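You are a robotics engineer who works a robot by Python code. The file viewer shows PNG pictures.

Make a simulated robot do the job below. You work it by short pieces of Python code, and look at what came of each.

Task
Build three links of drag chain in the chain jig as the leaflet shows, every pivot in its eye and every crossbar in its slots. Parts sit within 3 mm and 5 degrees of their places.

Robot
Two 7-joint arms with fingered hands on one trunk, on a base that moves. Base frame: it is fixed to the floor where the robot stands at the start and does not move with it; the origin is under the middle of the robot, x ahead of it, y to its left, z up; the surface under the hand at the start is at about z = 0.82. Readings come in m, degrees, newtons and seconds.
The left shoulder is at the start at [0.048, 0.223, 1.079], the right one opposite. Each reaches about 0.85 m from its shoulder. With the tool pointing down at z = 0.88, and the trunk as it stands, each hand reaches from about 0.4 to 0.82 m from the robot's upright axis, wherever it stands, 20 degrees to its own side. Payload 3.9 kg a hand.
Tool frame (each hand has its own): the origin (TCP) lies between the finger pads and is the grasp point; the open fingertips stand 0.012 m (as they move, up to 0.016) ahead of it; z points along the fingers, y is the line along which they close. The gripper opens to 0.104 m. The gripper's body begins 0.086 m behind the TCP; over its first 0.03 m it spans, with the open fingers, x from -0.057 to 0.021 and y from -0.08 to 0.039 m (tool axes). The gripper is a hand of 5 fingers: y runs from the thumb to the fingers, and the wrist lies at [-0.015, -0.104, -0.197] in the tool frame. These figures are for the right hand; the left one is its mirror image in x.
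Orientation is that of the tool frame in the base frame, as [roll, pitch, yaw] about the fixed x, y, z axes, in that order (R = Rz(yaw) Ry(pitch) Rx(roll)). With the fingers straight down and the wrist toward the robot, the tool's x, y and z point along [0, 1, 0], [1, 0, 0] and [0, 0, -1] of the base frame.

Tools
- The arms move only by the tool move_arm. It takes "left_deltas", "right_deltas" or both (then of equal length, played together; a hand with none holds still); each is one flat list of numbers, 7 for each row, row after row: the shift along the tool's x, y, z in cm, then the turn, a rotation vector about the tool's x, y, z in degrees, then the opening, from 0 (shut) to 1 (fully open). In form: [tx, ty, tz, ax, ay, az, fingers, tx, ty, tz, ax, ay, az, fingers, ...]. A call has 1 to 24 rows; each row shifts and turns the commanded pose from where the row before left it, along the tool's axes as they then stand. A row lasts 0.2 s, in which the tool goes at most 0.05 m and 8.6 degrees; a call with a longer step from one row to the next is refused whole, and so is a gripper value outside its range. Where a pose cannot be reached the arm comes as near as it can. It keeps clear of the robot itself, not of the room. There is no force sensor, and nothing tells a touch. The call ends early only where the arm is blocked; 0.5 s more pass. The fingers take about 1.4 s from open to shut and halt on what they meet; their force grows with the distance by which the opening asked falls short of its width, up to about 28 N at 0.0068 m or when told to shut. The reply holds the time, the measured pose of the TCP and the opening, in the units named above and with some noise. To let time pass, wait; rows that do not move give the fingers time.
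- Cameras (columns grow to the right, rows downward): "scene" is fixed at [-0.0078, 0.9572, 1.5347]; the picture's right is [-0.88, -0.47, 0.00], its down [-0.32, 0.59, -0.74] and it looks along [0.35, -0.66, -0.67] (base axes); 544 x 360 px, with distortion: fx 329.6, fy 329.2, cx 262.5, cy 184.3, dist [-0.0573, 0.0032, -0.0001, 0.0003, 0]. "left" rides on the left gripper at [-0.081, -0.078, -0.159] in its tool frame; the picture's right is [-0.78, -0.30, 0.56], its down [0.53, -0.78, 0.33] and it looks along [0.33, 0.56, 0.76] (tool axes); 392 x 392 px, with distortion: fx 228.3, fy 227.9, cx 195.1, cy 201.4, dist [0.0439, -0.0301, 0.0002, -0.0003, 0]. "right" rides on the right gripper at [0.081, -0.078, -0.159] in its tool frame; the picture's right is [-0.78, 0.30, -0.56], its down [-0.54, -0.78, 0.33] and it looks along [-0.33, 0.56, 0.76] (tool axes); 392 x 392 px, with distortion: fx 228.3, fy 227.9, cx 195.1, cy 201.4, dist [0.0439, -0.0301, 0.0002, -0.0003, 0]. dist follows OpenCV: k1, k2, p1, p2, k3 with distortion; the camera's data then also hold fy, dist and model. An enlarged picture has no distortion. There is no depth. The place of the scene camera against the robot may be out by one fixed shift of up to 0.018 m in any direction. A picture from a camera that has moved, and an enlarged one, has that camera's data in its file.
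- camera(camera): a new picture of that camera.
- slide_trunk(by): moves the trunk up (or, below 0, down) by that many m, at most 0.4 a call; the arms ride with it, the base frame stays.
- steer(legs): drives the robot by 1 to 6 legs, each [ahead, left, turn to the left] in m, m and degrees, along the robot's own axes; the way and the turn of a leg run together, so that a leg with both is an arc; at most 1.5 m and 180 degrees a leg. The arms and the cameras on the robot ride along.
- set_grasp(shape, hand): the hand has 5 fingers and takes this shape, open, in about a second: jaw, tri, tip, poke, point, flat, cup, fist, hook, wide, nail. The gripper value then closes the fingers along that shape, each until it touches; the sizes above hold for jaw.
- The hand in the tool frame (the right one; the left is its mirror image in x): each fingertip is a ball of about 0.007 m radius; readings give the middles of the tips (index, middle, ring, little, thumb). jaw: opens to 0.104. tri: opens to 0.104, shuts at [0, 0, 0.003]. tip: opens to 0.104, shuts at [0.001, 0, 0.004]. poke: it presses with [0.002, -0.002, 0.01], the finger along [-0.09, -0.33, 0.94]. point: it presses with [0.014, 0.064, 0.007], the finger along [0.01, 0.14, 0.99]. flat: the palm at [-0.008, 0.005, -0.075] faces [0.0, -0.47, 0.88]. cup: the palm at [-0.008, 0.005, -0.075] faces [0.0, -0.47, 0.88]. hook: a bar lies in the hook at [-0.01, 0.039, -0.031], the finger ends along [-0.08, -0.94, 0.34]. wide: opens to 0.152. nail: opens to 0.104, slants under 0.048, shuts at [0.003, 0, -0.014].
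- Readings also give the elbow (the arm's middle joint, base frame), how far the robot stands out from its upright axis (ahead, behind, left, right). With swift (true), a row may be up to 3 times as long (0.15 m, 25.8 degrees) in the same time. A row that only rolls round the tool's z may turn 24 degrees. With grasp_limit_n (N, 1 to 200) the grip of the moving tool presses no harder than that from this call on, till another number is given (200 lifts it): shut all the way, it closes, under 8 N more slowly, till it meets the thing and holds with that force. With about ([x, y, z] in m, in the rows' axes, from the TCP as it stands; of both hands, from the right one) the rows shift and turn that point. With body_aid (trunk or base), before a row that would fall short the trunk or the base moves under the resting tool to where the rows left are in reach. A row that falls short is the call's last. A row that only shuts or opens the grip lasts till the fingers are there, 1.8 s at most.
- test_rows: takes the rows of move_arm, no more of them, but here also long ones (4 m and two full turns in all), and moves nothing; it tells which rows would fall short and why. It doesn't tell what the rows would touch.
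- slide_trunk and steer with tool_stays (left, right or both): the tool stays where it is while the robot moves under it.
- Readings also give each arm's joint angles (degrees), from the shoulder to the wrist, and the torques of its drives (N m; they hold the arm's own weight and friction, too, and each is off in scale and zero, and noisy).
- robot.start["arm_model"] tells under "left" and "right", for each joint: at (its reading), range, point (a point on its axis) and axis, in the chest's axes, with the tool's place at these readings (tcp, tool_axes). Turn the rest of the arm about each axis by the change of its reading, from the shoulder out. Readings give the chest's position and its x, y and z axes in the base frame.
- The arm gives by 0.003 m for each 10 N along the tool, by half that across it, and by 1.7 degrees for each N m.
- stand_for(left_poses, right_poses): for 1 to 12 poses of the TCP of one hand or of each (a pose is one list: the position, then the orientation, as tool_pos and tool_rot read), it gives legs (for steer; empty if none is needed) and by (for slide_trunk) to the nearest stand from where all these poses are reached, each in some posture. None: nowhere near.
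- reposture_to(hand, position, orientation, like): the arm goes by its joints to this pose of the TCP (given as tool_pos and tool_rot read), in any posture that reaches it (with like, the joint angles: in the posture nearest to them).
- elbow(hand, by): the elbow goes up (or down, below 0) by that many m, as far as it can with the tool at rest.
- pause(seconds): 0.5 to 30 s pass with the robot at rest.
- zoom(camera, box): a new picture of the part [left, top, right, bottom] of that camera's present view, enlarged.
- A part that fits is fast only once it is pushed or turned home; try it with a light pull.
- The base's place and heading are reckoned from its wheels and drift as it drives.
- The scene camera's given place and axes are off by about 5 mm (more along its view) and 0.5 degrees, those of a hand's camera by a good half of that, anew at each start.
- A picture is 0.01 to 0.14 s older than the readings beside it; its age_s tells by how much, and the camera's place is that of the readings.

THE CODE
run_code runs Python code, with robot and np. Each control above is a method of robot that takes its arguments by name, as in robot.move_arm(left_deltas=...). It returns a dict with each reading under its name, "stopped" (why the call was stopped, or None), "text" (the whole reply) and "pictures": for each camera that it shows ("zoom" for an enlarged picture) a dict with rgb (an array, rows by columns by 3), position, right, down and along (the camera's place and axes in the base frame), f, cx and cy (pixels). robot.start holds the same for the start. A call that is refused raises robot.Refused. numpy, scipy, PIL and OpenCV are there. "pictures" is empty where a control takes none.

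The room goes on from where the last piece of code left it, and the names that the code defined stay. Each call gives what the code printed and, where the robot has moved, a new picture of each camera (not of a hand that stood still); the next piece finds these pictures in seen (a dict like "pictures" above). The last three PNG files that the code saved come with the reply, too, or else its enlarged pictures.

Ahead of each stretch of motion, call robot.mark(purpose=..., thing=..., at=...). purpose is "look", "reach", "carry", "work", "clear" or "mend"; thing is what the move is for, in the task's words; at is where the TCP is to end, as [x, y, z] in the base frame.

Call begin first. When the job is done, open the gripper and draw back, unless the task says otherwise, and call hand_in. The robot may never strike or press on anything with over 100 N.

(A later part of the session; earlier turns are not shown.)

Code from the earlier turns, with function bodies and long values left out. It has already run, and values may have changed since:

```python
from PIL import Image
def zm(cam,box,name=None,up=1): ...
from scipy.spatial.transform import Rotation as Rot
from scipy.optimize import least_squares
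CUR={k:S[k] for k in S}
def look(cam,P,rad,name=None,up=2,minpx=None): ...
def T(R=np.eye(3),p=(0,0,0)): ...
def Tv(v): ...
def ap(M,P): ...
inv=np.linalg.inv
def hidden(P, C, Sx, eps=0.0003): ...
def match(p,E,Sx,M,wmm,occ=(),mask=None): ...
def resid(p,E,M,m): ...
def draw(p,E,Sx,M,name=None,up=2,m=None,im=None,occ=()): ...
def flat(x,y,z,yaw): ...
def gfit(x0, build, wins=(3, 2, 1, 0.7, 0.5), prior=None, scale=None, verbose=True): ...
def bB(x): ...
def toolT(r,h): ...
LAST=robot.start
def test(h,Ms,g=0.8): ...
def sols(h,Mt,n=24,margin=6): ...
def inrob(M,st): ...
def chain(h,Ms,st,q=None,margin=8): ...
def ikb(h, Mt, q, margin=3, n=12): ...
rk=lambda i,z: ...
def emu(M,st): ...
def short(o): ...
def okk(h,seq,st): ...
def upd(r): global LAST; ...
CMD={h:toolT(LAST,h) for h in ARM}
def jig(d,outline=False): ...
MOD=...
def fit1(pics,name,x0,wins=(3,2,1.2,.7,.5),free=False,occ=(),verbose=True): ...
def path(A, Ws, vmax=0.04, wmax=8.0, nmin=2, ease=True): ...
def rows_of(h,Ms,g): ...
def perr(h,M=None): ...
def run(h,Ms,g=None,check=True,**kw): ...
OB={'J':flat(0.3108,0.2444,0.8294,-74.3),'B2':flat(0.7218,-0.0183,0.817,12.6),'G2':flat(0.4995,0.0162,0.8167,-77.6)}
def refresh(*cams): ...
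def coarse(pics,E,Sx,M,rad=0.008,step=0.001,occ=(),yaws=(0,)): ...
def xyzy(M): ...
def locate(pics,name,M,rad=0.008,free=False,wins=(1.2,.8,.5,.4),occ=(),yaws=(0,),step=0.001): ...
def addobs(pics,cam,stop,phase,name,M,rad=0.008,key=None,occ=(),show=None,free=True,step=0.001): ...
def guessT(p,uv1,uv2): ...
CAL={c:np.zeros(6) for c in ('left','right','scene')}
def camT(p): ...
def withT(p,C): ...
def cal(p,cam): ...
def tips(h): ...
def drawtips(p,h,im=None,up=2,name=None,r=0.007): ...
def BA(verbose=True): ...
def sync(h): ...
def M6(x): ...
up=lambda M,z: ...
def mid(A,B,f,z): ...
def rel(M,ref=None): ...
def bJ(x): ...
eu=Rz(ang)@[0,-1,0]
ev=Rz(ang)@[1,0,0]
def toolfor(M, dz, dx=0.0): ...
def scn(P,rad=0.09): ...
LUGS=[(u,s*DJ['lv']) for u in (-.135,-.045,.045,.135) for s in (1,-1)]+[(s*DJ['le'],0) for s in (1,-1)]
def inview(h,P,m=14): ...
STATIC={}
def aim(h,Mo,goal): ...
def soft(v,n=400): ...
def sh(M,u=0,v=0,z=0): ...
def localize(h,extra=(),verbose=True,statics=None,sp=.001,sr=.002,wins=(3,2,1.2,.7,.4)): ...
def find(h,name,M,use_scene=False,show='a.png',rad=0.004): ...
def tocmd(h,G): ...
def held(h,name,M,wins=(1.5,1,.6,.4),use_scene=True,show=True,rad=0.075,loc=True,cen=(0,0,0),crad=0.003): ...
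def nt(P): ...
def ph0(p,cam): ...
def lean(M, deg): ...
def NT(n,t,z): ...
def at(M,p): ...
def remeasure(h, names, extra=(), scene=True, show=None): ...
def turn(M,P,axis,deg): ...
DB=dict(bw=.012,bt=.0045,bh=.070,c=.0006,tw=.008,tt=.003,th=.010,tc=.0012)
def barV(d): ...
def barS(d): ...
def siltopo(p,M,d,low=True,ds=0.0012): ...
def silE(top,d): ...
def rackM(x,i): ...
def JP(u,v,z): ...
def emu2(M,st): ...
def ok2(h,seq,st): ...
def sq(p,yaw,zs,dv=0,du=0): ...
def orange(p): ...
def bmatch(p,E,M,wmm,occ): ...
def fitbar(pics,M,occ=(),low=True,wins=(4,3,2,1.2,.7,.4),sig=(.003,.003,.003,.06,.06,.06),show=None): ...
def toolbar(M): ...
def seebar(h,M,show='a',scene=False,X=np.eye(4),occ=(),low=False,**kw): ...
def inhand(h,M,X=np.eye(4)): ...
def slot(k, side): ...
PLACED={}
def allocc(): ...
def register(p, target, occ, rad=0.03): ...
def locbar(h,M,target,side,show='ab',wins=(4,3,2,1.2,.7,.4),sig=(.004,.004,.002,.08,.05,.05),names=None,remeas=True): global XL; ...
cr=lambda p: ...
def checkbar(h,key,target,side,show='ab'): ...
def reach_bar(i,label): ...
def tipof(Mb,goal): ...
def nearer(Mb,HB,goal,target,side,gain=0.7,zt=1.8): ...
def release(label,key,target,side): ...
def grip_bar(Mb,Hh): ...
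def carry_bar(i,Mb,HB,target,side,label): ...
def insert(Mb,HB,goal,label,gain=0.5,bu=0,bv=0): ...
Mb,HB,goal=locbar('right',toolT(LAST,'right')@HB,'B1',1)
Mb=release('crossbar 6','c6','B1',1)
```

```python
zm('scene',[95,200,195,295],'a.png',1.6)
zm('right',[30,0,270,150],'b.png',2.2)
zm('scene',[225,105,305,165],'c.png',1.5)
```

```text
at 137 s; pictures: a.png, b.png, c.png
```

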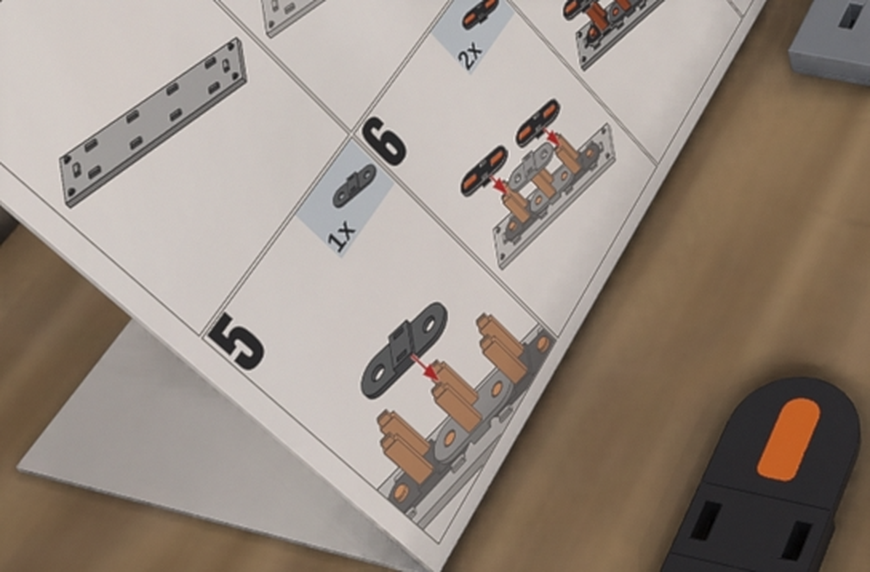

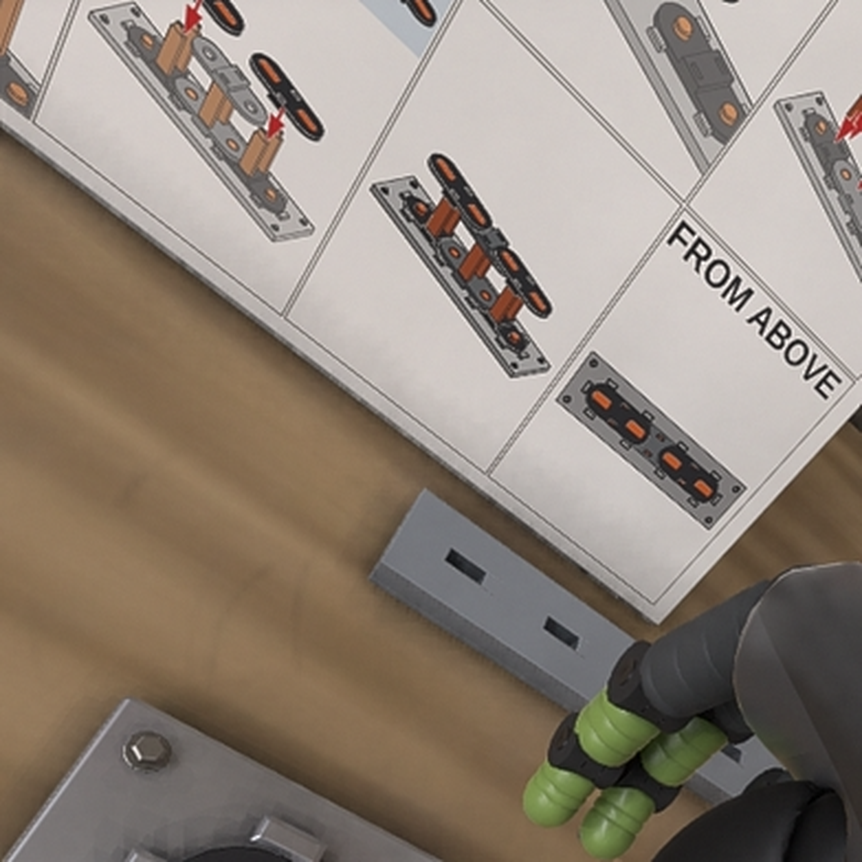

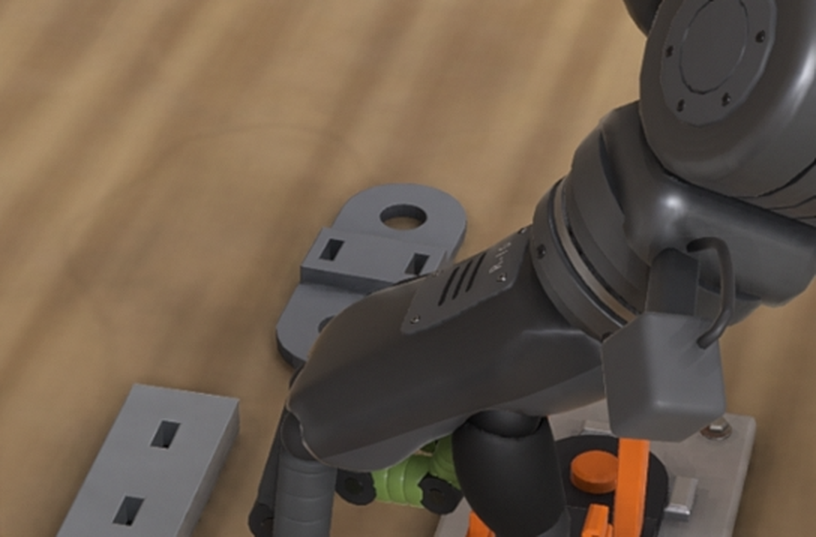

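```python
MG=OB['G2']@flat(0,0,0,180); print(np.round(MG[:3,3],4),rel(MG))
G=toolfor(MG,0.0125)
A=CMD['right']
Ms=path(A,[mid(A,G,0.12,0.955),mid(A,G,0.5,0.955),mid(A,G,0.85,0.915),up(G,0.03)],vmax=0.038)
print(len(Ms)); print(test('right',Ms+[up(G,0.015),G])['text'][:600])
for M in Ms: print(rel(M)[0])
```

```text
[0.5014 0.0119 0.8203] (array([270.52, 119.79, -11.43]), array([  0.  ,   0.  , 176.61]))
13
every row is in reach
right fingertips at the last pose, as now bent (base frame): [[0.518, 0.027, 0.83], [0.522, 0.009, 0.83], [0.5, -0.012, 0.889], [0.501, -0.023, 0.896], [0.483, 0.01, 0.831]]
[-74.64  24.2  117.72]
[-44.37  32.59 123.29]
[-10.39  42.   123.29]
[ 23.59  51.41 123.29]
[ 57.57  60.82 123.29]
[ 91.54  70.23 123.29]
[125.26  79.56 119.36]
[157.97  88.62 109.92]
[189.53  97.36  96.88]
[220.   105.8   81.31]
[246.55 113.15  59.46]
[262.87 117.67  40.84]
[270.52 119.79  31.07]
at 137 s; pictures: scene
```

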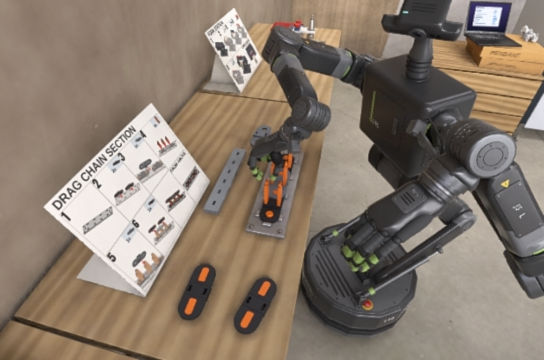

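```python
robot.mark(purpose='reach',thing='second grey plate',at=[float(v) for v in G[:3,3]])
Ms=path(A,[mid(A,G,0.12,0.957),mid(A,G,0.5,0.957),mid(A,G,0.85,0.915),up(G,0.032)],vmax=0.038)+[up(G,0.027)]
g=np.interp(np.arange(len(Ms)),[0,1,10,len(Ms)],[0.22,0.25,0.74,0.74])
r=run('right',Ms,g)
MG2=find('right','G2',MG,rad=0.006)
print(inv(toolT(LAST,'right'))@MG2)
```

```text
t 140.4 stopped None rows 14 pos [0.501, 0.0159, 0.8615] [-179.9, 0.3, 102.5] err(u,v,z) [-3.9  0.7  1.7] [-0.12 -0.29  0.02] gap 0.0786 q [117.4, 75.0, -117.3, 141.7, -129.4, 89.2, -76.5]
fit: [(225, 288, np.float64(0.075))]
G2 [  0.5014   0.0115   0.8189 102.3709   0.0019   0.0009]
vs expected (array([-0.44,  0.09, -1.4 ]), array([ 0.11,  0.05, -0.11]))
[[ 1.      0.0022 -0.0043 -0.0042]
 [ 0.0022 -1.      0.0001 -0.0005]
 [-0.0043 -0.0001 -1.      0.0426]
 [ 0.      0.      0.      1.    ]]
at 140 s; pictures: scene, right, a.png
```

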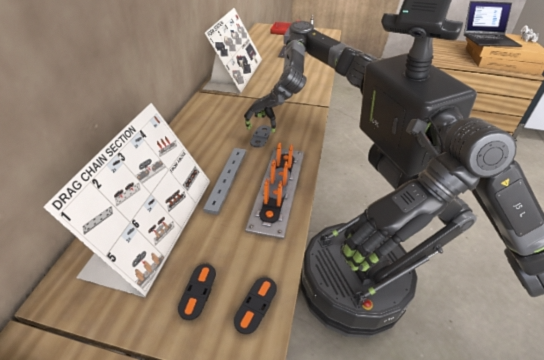

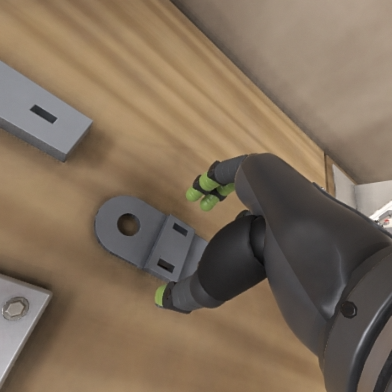

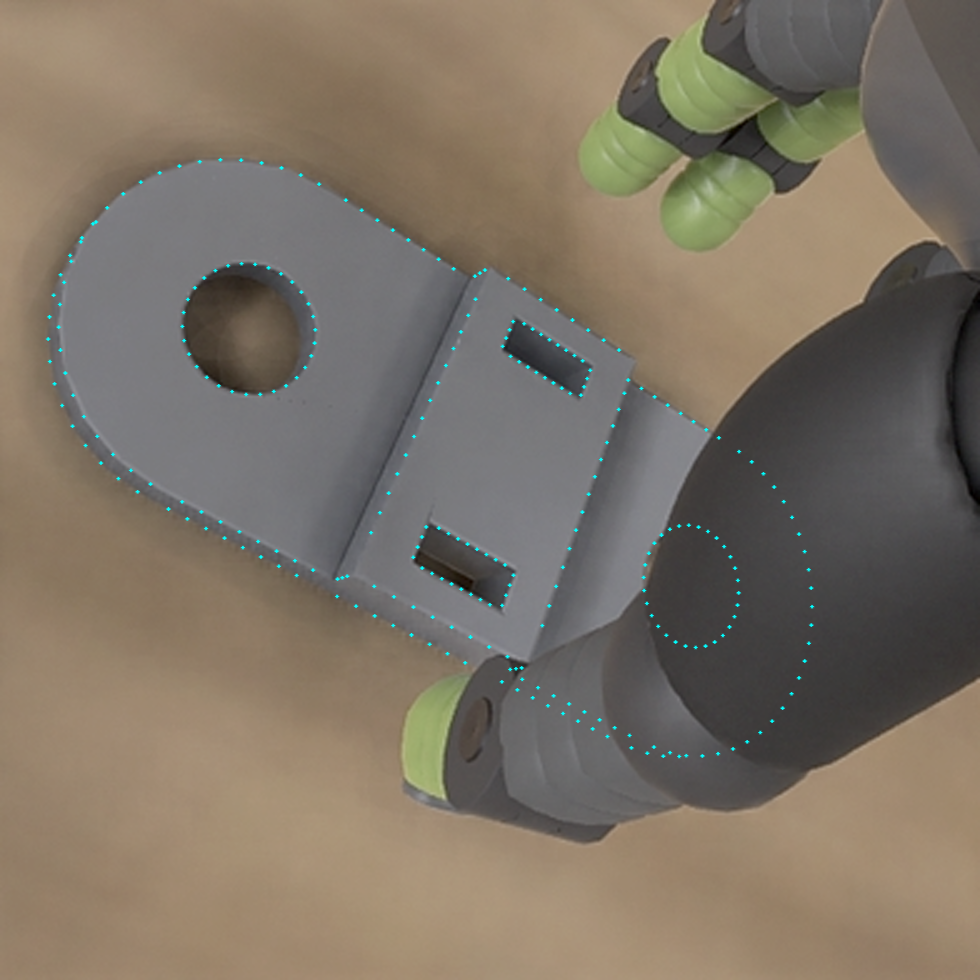

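```python
A=CMD['right']
Ms=[sh(A,1.6,-0.3,-9),sh(A,3.0,-0.5,-19),sh(A,3.3,-0.5,-26),sh(A,3.3,-0.5,-29.3)]
r=run('right',Ms,[0.74,0.73,0.71,0.69])
MG2=find('right','G2',MG2,rad=0.004)
print(np.round(inv(toolT(LAST,'right'))@MG2,4)); print(r['right_fingertips'],r['right_joint torques'])
```

```text
t 141.7 stopped None rows 4 pos [0.5015, 0.0083, 0.831] [180.0, 0.3, 102.5] err(u,v,z) [ 0.2 -0.4  0.5] [-0.02 -0.3   0.02] gap 0.0694 q [112.6, 75.6, -119.8, 141.4, -135.9, 86.6, -74.3]
fit: [(213, 286, np.float64(0.06))]
G2 [  0.5011   0.0117   0.8202 102.3492  -0.0013   0.0068]
vs expected (array([0.3 , 0.29, 1.27]), array([-0.18,  0.34, -0.02]))
[[ 1.      0.0026  0.0016  0.0035]
 [ 0.0026 -1.     -0.0013  0.0003]
 [ 0.0016  0.0013 -1.      0.0108]
 [ 0.      0.      0.      1.    ]]
[[0.0078, 0.0428, 0.0042], [-0.009, 0.0419, 0.0037], [-0.0251, -0.007, -0.0556], [-0.0372, -0.0085, -0.0621], [-0.0007, -0.044, 0.0037]] [6.54, -0.72, 3.66, 1.4, -0.59, 0.54, 0.33]
at 142 s; pictures: scene, right, a.png
```

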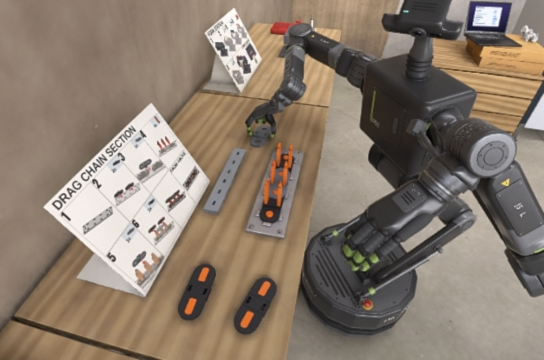

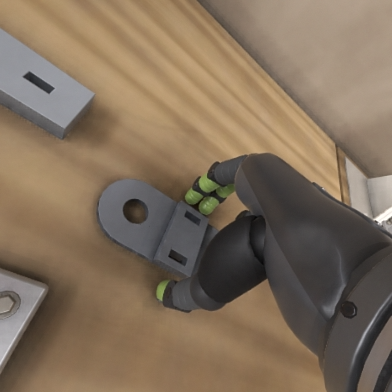

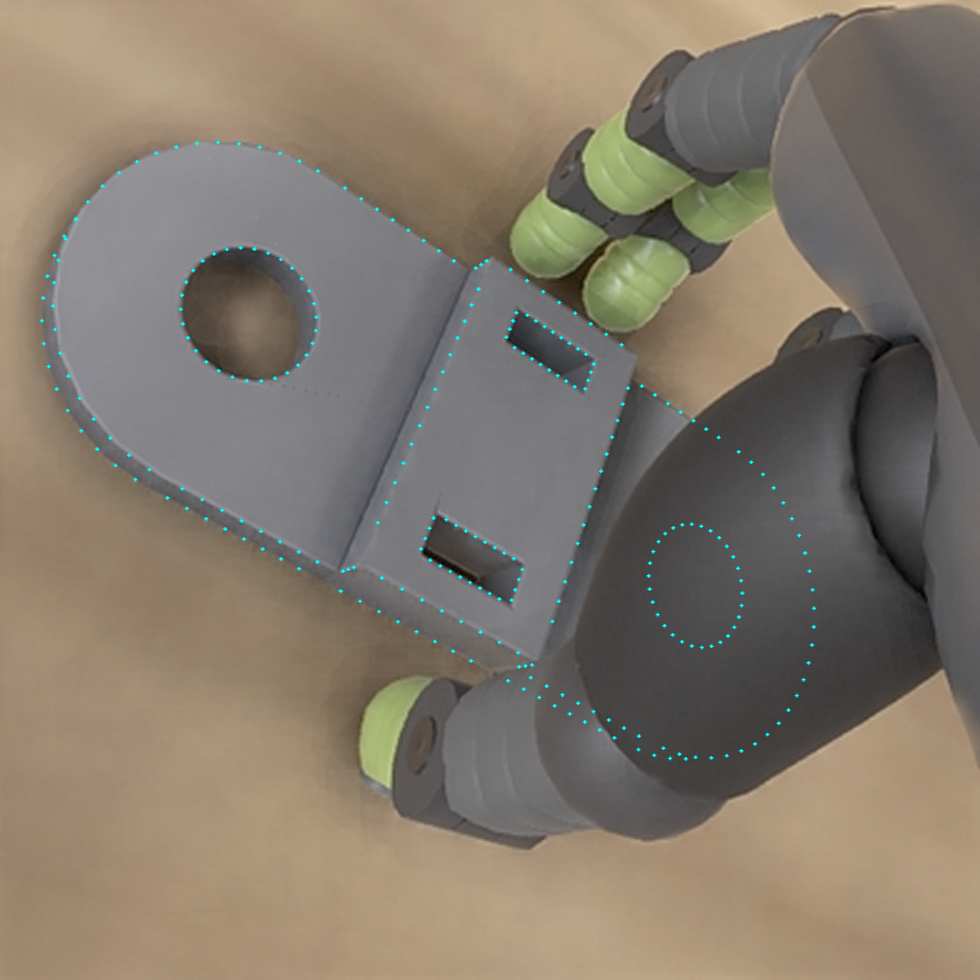

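```python
A=sh(CMD['right'],-1.7,0,1.0)
r=run('right',[A,A],[0.62,0.0],grasp_limit_n=10)
MG2=find('right','G2',MG2,rad=0.004)
HG=inv(toolT(LAST,'right'))@MG2
print(np.round(HG,4)); print(r['right_fingertips'],r['right_joint torques'])
```

```text
t 142.7 stopped None rows 2 pos [0.503, 0.0107, 0.8323] [-179.9, 0.3, 102.4] err(u,v,z) [0.  1.7 0.8] [-0.12 -0.29 -0.08] gap 0.0518 q [112.7, 75.2, -119.6, 141.1, -135.5, 86.6, -74.2]
fit: [(204, 286, np.float64(0.074))]
G2 [  0.5012   0.0115   0.8205 102.3489  -0.0009   0.0071]
vs expected (array([-0.23, -0.11,  0.36]), array([ 0.02,  0.02, -0.  ]))
[[ 1.      0.0009  0.0019  0.0012]
 [ 0.0009 -1.     -0.0027 -0.0015]
 [ 0.0019  0.0027 -1.      0.0118]
 [ 0.      0.      0.      1.    ]]
[[0.0094, 0.0341, 0.0037], [-0.0088, 0.0348, 0.004], [-0.0247, -0.0077, -0.0602], [-0.0361, -0.0074, -0.0667], [-0.0003, -0.0325, 0.0032]] [7.8, 0.08, 4.2, 1.68, -0.54, 0.41, 0.29]
at 143 s; pictures: scene, right, a.png
```

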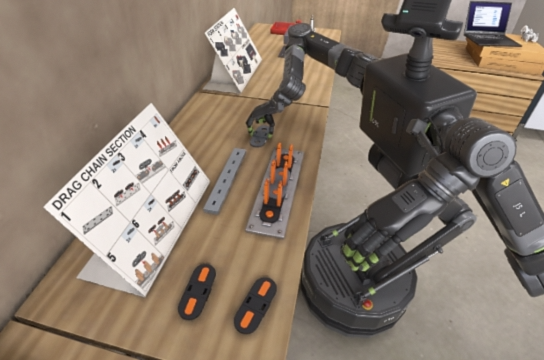

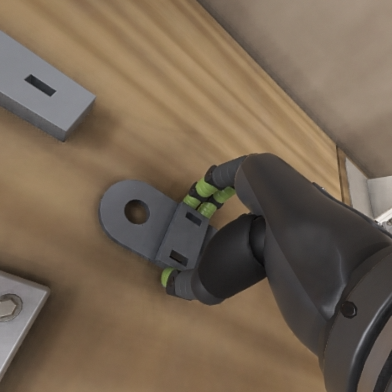

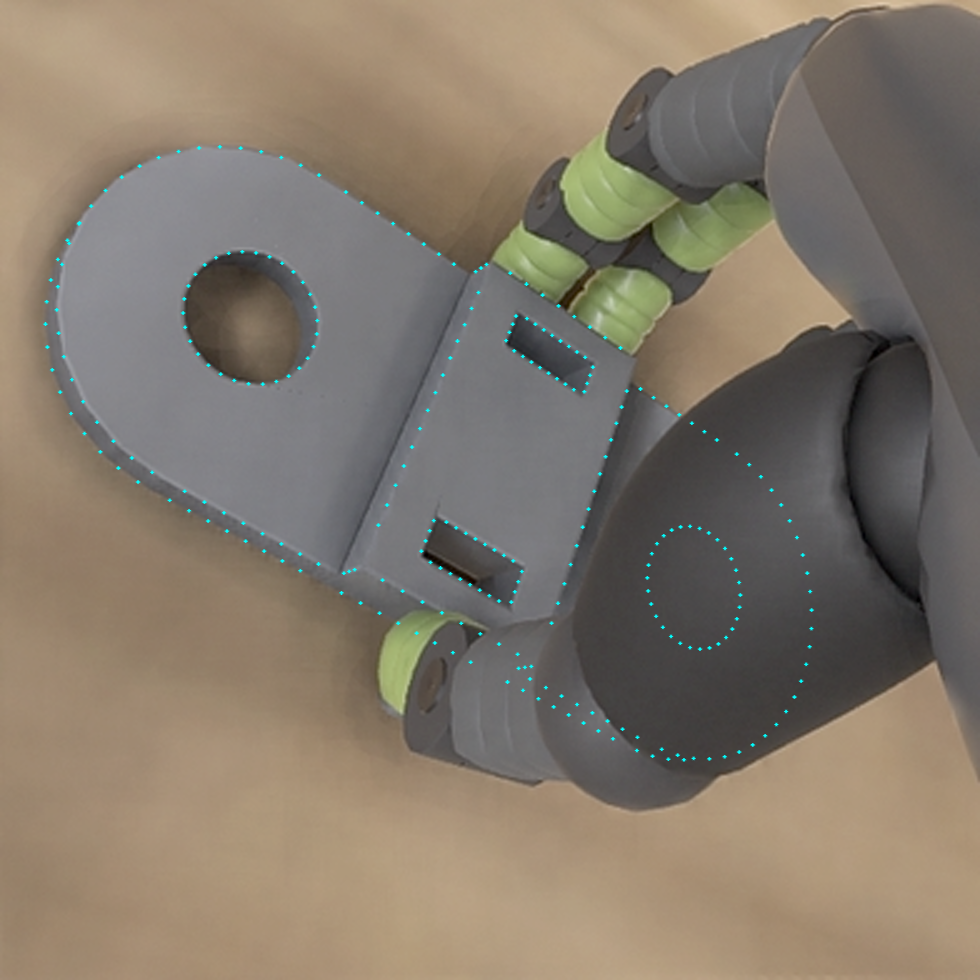

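```python
pg,eg=rel(STATIC['G1'][1]); print(pg,eg)
GOALG=OB['J']@flat(pg[0]/1000,pg[1]/1000,0.0846,eg[2])
Tg=GOALG@inv(HG); A=CMD['right']
robot.mark(purpose='carry',thing='second grey plate',at=[float(v) for v in Tg[:3,3]])
Tg=sh(Tg,1.3,-2.0,-0.7)
Ms=[up(A,0.004),up(A,0.012)]
Ms+=path(Ms[-1],[mid(A,Tg,0.06,0.885),mid(A,Tg,0.25,0.94),mid(A,Tg,0.5,0.965),mid(A,Tg,0.92,0.962),up(Tg,0.026)],vmax=0.03)+[up(Tg,0.0225),up(Tg,0.021)]
for M in Ms: print(rel(M@HG)[0])
print(short(test('right',Ms,0.0)))
```

```text
[-1.02 -0.56 14.6 ] [  0.    0.  179.5]
[270.82 117.83  -8.02]
[270.82 117.83  -0.02]
[267.25 116.24  12.29]
[257.59 111.94  35.85]
[242.91 105.41  59.24]
[224.86  97.38  79.64]
[203.78  88.    96.15]
[180.56  77.66 108.85]
[156.14  66.8  118.42]
[130.41  55.35 121.5 ]
[104.44  43.79 121.33]
[ 78.48  32.24 120.87]
[ 52.52  20.69 120.06]
[ 26.58   9.14 118.79]
[  8.7    1.19 114.15]
[  0.28  -2.56 109.9 ]
[  0.28  -2.56 106.4 ]
[  0.28  -2.56 104.9 ]
every row is in reach
at 143 s; pictures: scene
```

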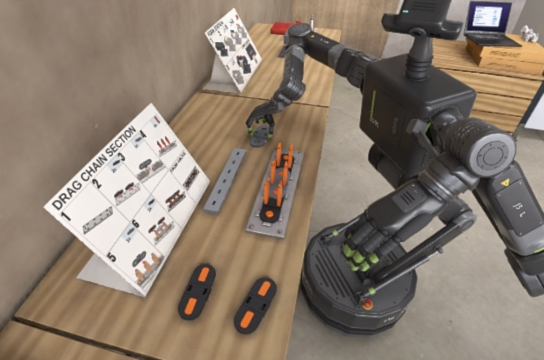

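```python
r=run('right',Ms,0.0); print(r['right_fingertips'])
refresh('right','scene')
M=toolT(LAST,'right')@HG; print(rel(M))
p=cal(look('right',M[:3,3],0.08),'right'); draw(p,*MOD['G2'],M,'a.png',2.5)
ps=scn(M[:3,3],0.07); draw(ps,*MOD['G2'],M,'b.png',2)
```

```text
t 147.3 stopped None rows 18 pos [0.3122, 0.241, 0.9482] [-179.8, 0.2, 105.1] err(u,v,z) [-3.1  1.4 -0.2] [-0.05 -0.31 -0.33] gap 0.0507 q [123.5, 13.4, -101.0, 115.7, -96.8, 99.6, -49.5]
[[0.0076, 0.0332, 0.0039], [-0.0092, 0.0334, 0.0044], [-0.0251, -0.0033, -0.0659], [-0.0373, -0.0042, -0.0713], [-0.0003, -0.0325, 0.0032]]
(array([ -2.78,  -1.12, 104.7 ]), array([  0.05,   0.31, 179.17]))
at 147 s; pictures: scene, right, a.png, b.png
```

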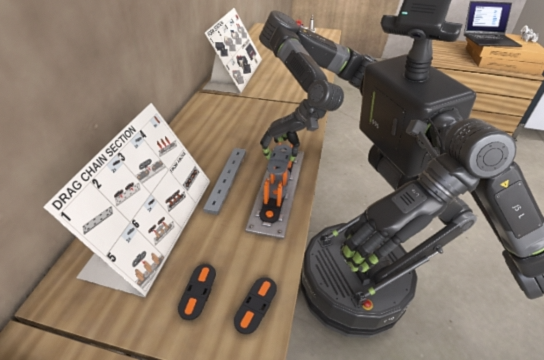

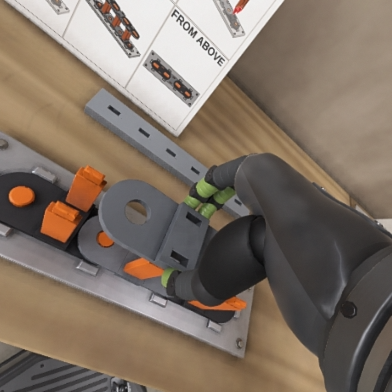

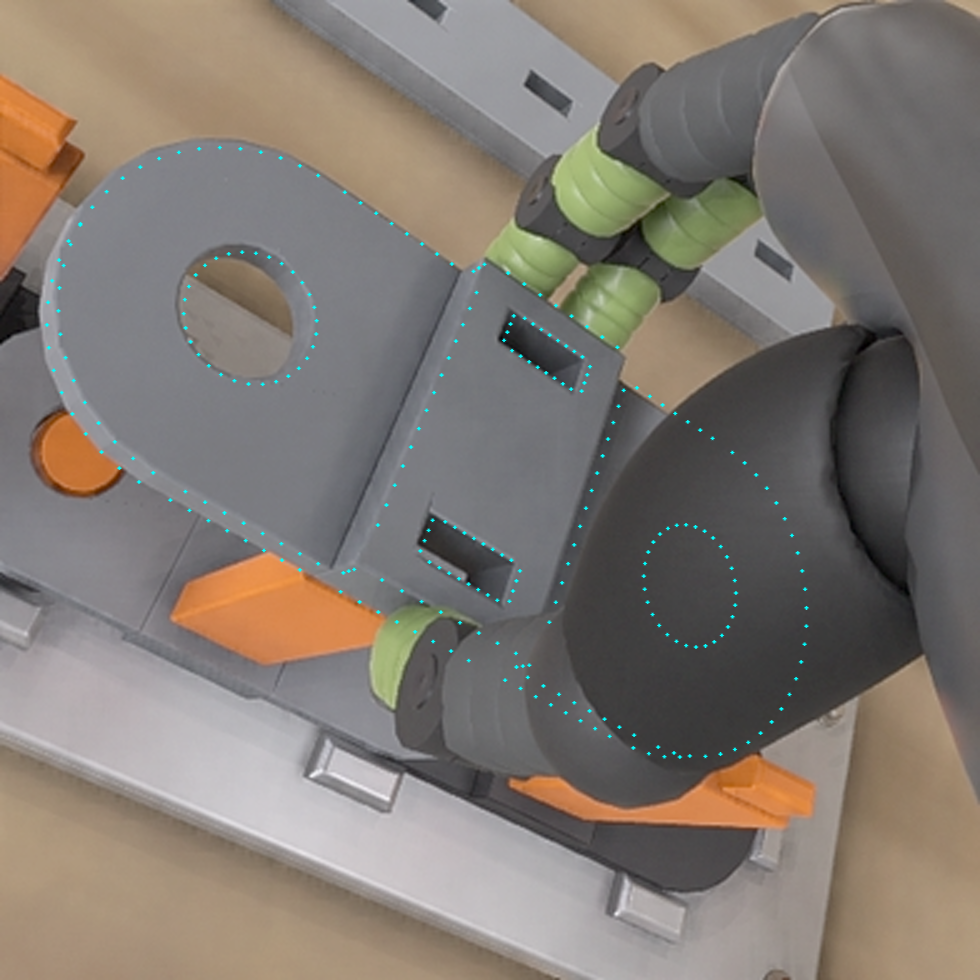

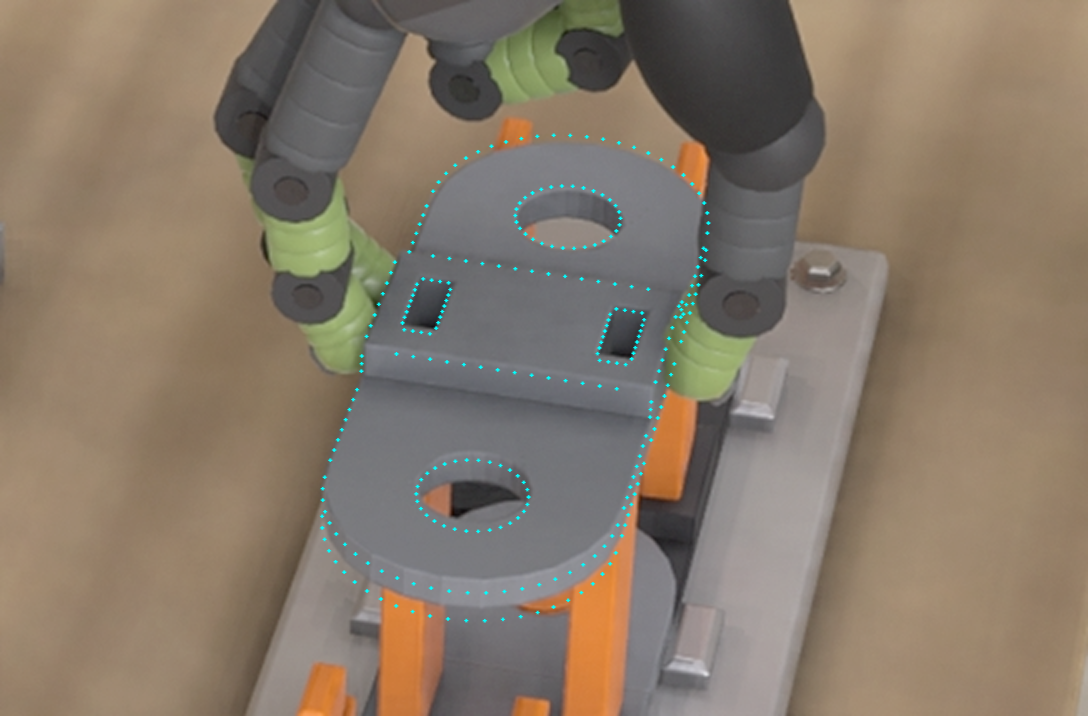

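```python
def locplate(h,name,M,keys,show='ab',wins=(2.5,2,1.5,1,.6,.4),remeas=True,co=0.003,names=None):
    global XL
    extra=[(name,M)]+[('bar',m) for m in PLACED.values()]
    o,X=remeasure(h,names or ['B2','B1','G1'],extra)
    for k in o: STATIC[k]=(STATIC[k][0],o[k])
    XL=X; M=X@M; E,Sx=MOD[name]; occ=allocc()
    ph=cal(look(h,M[:3,3],0.08),h); ph=withT(ph,X@camT(ph)); ps=scn(M[:3,3],0.07)
    if co: M=coarse([ph],E,Sx,M,co,0.0006)
    b=lambda x:[(p,E,Sx,M@Tv(x),occ) for p in (ph,ps)]
    x=gfit(np.zeros(6),b,wins=wins,scale=np.r_[[.001]*3,[.02]*3]); Mo=M@Tv(x)
    Hh=inv(X@toolT(LAST,h))@Mo
    print('in jig',*rel(Mo),' in hand',np.round(Hh[:3,3]*1000,2),np.round(Rot.from_matrix(Hh[:3,:3]@np.diag([1,-1,-1])).as_rotvec(degrees=True),2))
    if show:
        oc=occ+[(Mo,Sx)]
        for p,nm,u in zip((ph,ps),show,(2.5,2)):
            im=draw(p,E,Sx,Mo,up=u,occ=occ)
            for k,m in PLACED.items(): im=draw(p,silE(siltopo(p,m,DB,False),DB),[],m,up=u,im=im,occ=[q for q in oc if q[0] is not m])
            Image.fromarray(im).save(nm+'.png')
    report(name,Mo,keys)
    return Mo,Hh
def report(name,Mo,keys):
    zb=0.0 if name=='G2' else -0.014
    J=inv(OB['J'])
    for k in keys:
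        tip=ap(J,ap(PLACED[k],[0,0,.081])); c=[ap(J,ap(Mo,[0,s*.019,zb])) for s in (-1,1)]; c=min(c,key=lambda q:abs(q[1]-tip[1]))
        print(k,'tip',np.round(tip*1000,2),'slot mouth minus tip (u,v,z)',np.round((c-tip)*1000,2))
    R=Rot.from_matrix(J[:3,:3]@Mo[:3,:3]@np.diag([-1,-1,1])).as_rotvec(degrees=True); print('plate tilt about (u,v,z)',np.round(R,2))
E,Sx=MOD['T1']; print(E[:,2].min(),E[:,2].max())
Mo,HG=locplate('right','G2',toolT(LAST,'right')@HG,['c3','c4'])
```

```text
-0.014 -0.0
fit: [(21, 25, np.float64(0.035)), (23, 33, np.float64(0.183)), (29, 33, np.float64(0.042)), (29, 33, np.float64(0.067)), (72, 81, np.float64(0.222)), (61, 67, np.float64(0.226)), (119, 175, np.float64(0.237)), (186, 197, np.float64(0.099)), (87, 134, np.float64(0.135)), (117, 117, np.float64(0.182)), (150, 258, np.float64(0.354)), (89, 258, np.float64(0.24))]
hand off [ 0.16  0.46 -0.57] [0.02 0.01 0.02] scene off [ 0.16 -0.26 -0.18]
B2 [87.05 -0.43  0.6 ] [  0.     0.   179.98]
B1 [-90.22  -0.3    0.6 ] [  0.    0.  179.9]
G1 [-0.58 -0.54 14.6 ] [  0.    0.  179.5]
fit: [(204, 286, np.float64(0.216)), (232, 294, np.float64(0.167))]
in jig [ -4.3   -1.69 105.7 ] [  1.27  -0.84 178.57]  in hand [ 2.87 -2.6  10.22] [1.06 1.03 0.65]
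c3 tip [ -1.32 -19.51  95.69] slot mouth minus tip (u,v,z) [-3.45 -1.17 10.43]
c4 tip [-0.9  18.55 95.98] slot mouth minus tip (u,v,z) [-2.94 -1.25  9.3 ]
plate tilt about (u,v,z) [-1.26  0.86 -1.42]
at 147 s; pictures: a.png, b.png
```

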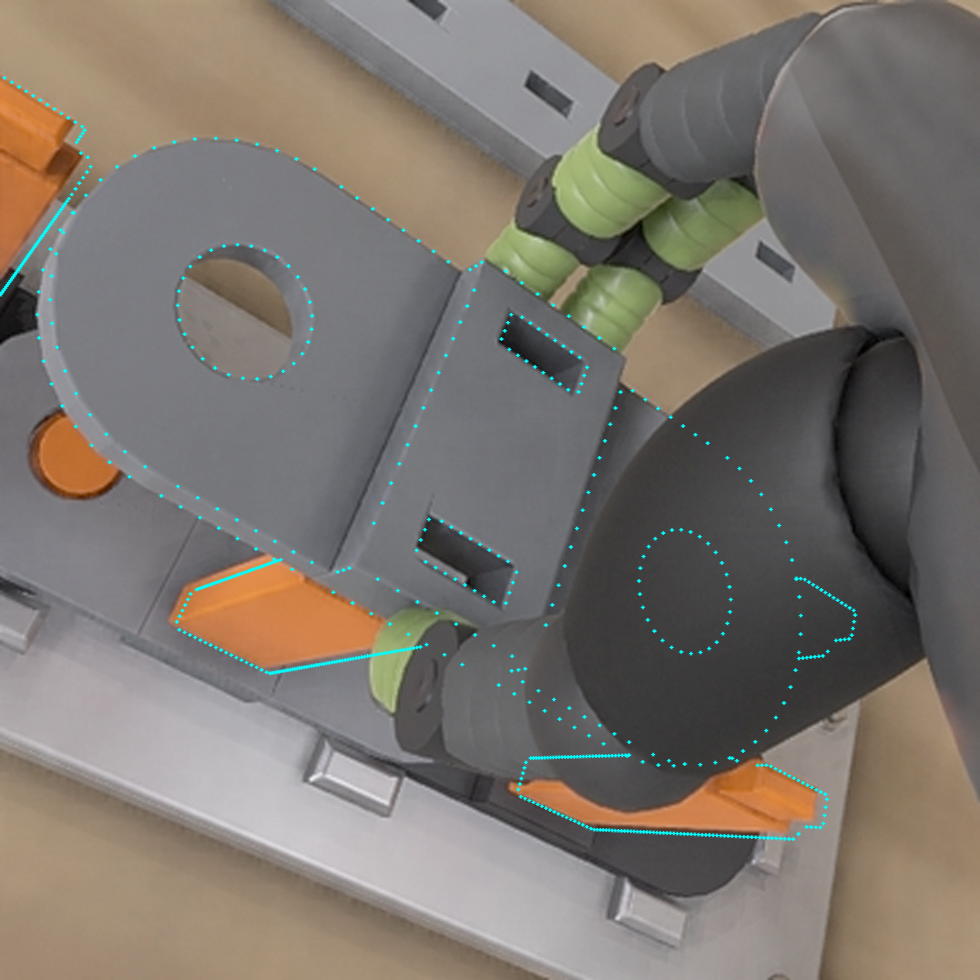

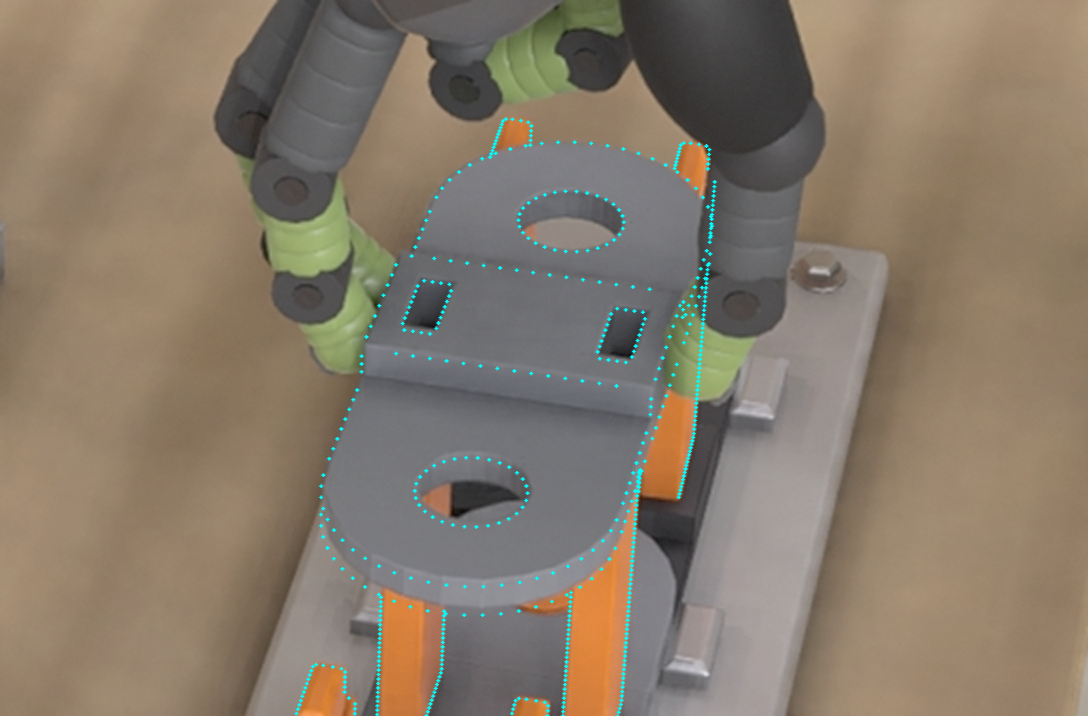

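```python
J=OB['J']
STATIC['B2']=(STATIC['B2'][0],J@flat(.08925,-.0006,.0006,180.12))
STATIC['B1']=(STATIC['B1'][0],J@flat(-.09055,-.0004,.0006,179.93))
print(rel(STATIC['G1'][1]),STATIC['G1'][0],MOD['G1'][0][:,2].min(),MOD['G1'][0][:,2].max())
STATIC['G1']=(STATIC['G1'][0],J@flat(-.00115,-.0006,.0146,179.5))
for k,m in PLACED.items(): print(k,*rel(m))
print(CAL)
```

```text
(array([-0.58, -0.54, 14.6 ]), array([  0. ,   0. , 179.5])) G1 -0.014 -0.0
c1 [ 89.93 -19.73  14.22] [   0.15   -0.03 -178.97]
c2 [89.41 18.25 14.18] [  0.11  -0.11 179.63]
c3 [ -1.57 -19.64  14.69] [  0.09  -0.18 179.87]
c4 [-1.01 18.48 14.98] [  0.05  -0.08 179.33]
c5 [-90.97 -19.61  14.36] [   0.19   -0.38 -179.22]
c6 [-90.59  18.61  14.49] [  0.13  -0.23 179.91]
{'left': array([-0.    ,  0.0015, -0.0038, -0.0014, -0.0014, -0.0049]), 'right': array([ 0.004 ,  0.0043, -0.0027,  0.0034, -0.0008, -0.0022]), 'scene': array([ 0.0125, -0.0059,  0.012 , -0.0018, -0.0051, -0.017 ])}
at 147 s; pictures: none, as the robot has not moved
```

```python
BARS={'c1':('B2',-1),'c2':('B2',1),'c3':('G1',-1),'c4':('G1',1),'c5':('B1',-1),'c6':('B1',1)}
TOPS={}   # seated top plates: name -> pose
def joint(h,name,M,keys,show='ab',wins=(3,2.5,2,1.5,1,.6,.4),X0=None,srot=.003,cams=None,verbose=True):
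    global XL
    refresh(h,'scene')
    E,Sx=MOD[name]; ks=list(BARS)
    occS=[(Mm,MOD[n][1]) for n,Mm in STATIC.values()]; occT=[(Mm,MOD[n][1]) for n,Mm in TOPS.items()]
    base={k:slot(*BARS[k]) for k in ks}
    P0=T(p=toolT(LAST,h)[:3,3]); X=lambda x: P0@Tv(x[:6])@inv(P0)
    plate=lambda x: X(x)@M@Tv(x[9:15])
    def bar(k,x):
        y=x[15+5*ks.index(k):][:5]; return base[k]@Tv(np.r_[y[0],y[1],0,y[2:5]])
    x=np.zeros(15+5*len(ks))
    for i,k in enumerate(ks):
        D=inv(base[k])@PLACED[k]; x[15+5*i+2:15+5*i+5]=Rot.from_matrix(D[:3,:3]).as_rotvec()
    sg=np.r_[[.002]*3,[srot]*3,[.0004]*3,[.004]*3,[.06]*3,[.0003,.0003,.012,.012,.02]*len(ks)]
    items=[]  # kind, hand?, pic, E, S, key
    for u,v in LUGS:
        P=ap(OB['J'],[u,v,0.004])
        oc=occS+occT+[(M,Sx)]+[(m,barS(DB)) for m in PLACED.values()]
        if inview(h,P) and not any(hidden(ap(inv(Mo),P)[None],ap(inv(Mo),CUR[h]['position']),So)[0] for Mo,So in oc):
            EJ,SJ=MOD['J']; kk=(abs(EJ[:,0]-u)<0.014)&(abs(EJ[:,1]-v)<0.014)
            items.append(('fix',True,cal(look(h,P,0.022),h),EJ[kk],SJ,OB['J']))
    for n,Mm in list(STATIC.values())+list(TOPS.items()):
        if any(inview(h,ap(Mm,[d,0,0])) for d in (-.05,0,.05)): items.append(('fix',True,cal(look(h,Mm[:3,3],0.075),h),*MOD[n],Mm))
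        items.append(('fix',False,scn(Mm[:3,3],0.07),*MOD[n],Mm))
    for k in ks:
        c=ap(base[k],[0,0,.04])
        if any(inview(h,ap(base[k],[0,0,z])) for z in (0.005,.04,.075)): items.append(('bar',True,cal(look(h,c,0.04),h),None,None,k))
        items.append(('bar',False,scn(c,0.055),None,None,k))
    items.append(('plate',True,cal(look(h,M[:3,3],0.08),h),E,Sx,None)); items.append(('plate',False,scn(M[:3,3],0.065),E,Sx,None))
    def pose(it,x):
        W=it[5] if it[0]=='fix' else bar(it[5],x) if it[0]=='bar' else plate(x)
        return (inv(X(x)) if it[1] else T(p=x[6:9]))@W
    def occs(it,x):
        Xi=inv(X(x)) if it[1] else T(p=x[6:9])
        o=[q for q in occS+occT if not(it[0]=='fix' and q[0] is it[5])]+[(bar(k,x),barS(DB)) for k in ks if not(it[0]=='bar' and it[5]==k)]
        if it[0]!='plate': o.append((plate(x),Sx))
        return [(Xi@a,b) for a,b in o]
    for w in wins:
        ms=[];Es=[]
        for it in items:
            Mi=pose(it,x); oc=occs(it,x)
            if it[0]=='bar':
                Ei=silE(siltopo(it[2],Mi,DB,False,0.002),DB); m=bmatch(it[2],Ei,Mi,w,oc)
            else: Ei=it[3]; m=match(it[2],Ei,it[4],Mi,w if it[1] or it[0]=='plate' else min(w,1),oc)
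            if it[1] and len(m['i']):
                ok=np.array([inview(h,P,3) for P in ap(Mi,Ei[m['i'],:3])])
                for f in ('i','q','n','w'): m[f]=m[f][ok]
            ms.append(m); Es.append(Ei)
        f=lambda x:np.concatenate([resid(it[2],Ei,pose(it,x),m)*(2.5/m['pxm']) for it,Ei,m in zip(items,Es,ms) if len(m['i'])]+[soft(x/sg,8)])
        x=least_squares(f,x,loss='soft_l1' if w>1.2 else 'cauchy',f_scale=0.5,x_scale=sg,max_nfev=12).x
    if verbose: print([(it[0][0]+('H' if it[1] else 'S')+(it[5] if it[0]=='bar' else ''),len(m['i']),round(float(np.median(abs(resid(it[2],Ei,pose(it,x),m))))/m['pxm'],2)) for it,Ei,m in zip(items,Es,ms) if len(m['i'])])
    print('hand off',np.round([x[:3]@eu*1000,x[:3]@ev*1000,x[2]*1000],2),np.round(np.degrees(x[3:6]),2),'scene off',np.round([x[6:9]@eu*1000,x[6:9]@ev*1000,x[8]*1000],2))
    for k in ks: PLACED[k]=bar(k,x)
    Mo=plate(x); XL=X(x); Hh=inv(XL@toolT(LAST,h))@Mo
    print('in jig',*rel(Mo),' in hand',np.round(Hh[:3,3]*1000,2),np.round(Rot.from_matrix(Hh[:3,:3]@np.diag([1,-1,-1])).as_rotvec(degrees=True),2))
    if show:
        for it,nm,u in zip(items[-2:],show,(2.5,2)):
            p=it[2]; im=draw(p,E,Sx,pose(it,x),up=u,occ=occs(it,x))
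            for k in ks:
                jt=('bar',it[1],p,None,None,k); m=pose(jt,x); im=draw(p,silE(siltopo(p,m,DB,False,0.002),DB),[],m,up=u,im=im,occ=occs(jt,x))
            for n,Mm in TOPS.items():
                jt=('fix',it[1],p,None,None,Mm); im=draw(p,*MOD[n],pose(jt,x),up=u,im=im,occ=occs(jt,x))
            Image.fromarray(im).save(nm+'.png')
    report(name,Mo,keys)
    return Mo,Hh
import time; t0=time.time()
Mo,HG=joint('right','G2',toolT(LAST,'right')@HG,['c3','c4']); print(time.time()-t0)
for k,m in PLACED.items(): print(k,*rel(m))
```

```text
[('fH', 25, np.float64(0.09)), ('fH', 33, np.float64(0.2)), ('fH', 32, np.float64(0.08)), ('fH', 32, np.float64(0.1)), ('fH', 73, np.float64(0.15)), ('fS', 61, np.float64(0.16)), ('fH', 145, np.float64(0.13)), ('fS', 183, np.float64(0.11)), ('fH', 108, np.float64(0.09)), ('fS', 119, np.float64(0.18)), ('bHc1', 58, np.float64(0.06)), ('bSc1', 30, np.float64(0.09)), ('bSc2', 10, np.float64(0.03)), ('bHc3', 65, np.float64(0.04)), ('bSc3', 60, np.float64(0.05)), ('bSc4', 41, np.float64(0.03)), ('bHc5', 97, np.float64(0.04)), ('bSc5', 85, np.float64(0.04)), ('bHc6', 98, np.float64(0.06)), ('bSc6', 98, np.float64(0.05)), ('pH', 193, np.float64(0.16)), ('pS', 287, np.float64(0.14))]
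hand off [ 1.92  0.49 -0.04] [-0.04  0.1   0.02] scene off [ 0.11 -0.26  0.07]
in jig [ -2.54  -1.07 104.95] [  0.9   -1.66 178.94]  in hand [ 2.89 -1.98 11.5 ] [0.59 1.88 0.29]
c3 tip [ -1.26 -19.19  95.6 ] slot mouth minus tip (u,v,z) [-1.62 -0.87  9.65]
c4 tip [-0.68 18.88 95.6 ] slot mouth minus tip (u,v,z) [-1.51 -0.95  9.05]
plate tilt about (u,v,z) [-0.89  1.67 -1.05]
43.61087918281555
c1 [ 89.35 -19.57  14.6 ] [   0.2    -0.08 -178.81]
c2 [89.18 18.41 14.6 ] [   0.09    0.17 -179.82]
c3 [ -1.29 -19.36  14.6 ] [  0.12  -0.01 179.56]
c4 [-0.84 18.75 14.6 ] [  0.09  -0.12 179.43]
c5 [-90.9  -19.38  14.6 ] [   0.18   -0.08 -179.09]
c6 [-90.47  18.84  14.6 ] [  0.15  -0.2  179.95]
at 147 s; pictures: a.png, b.png
```

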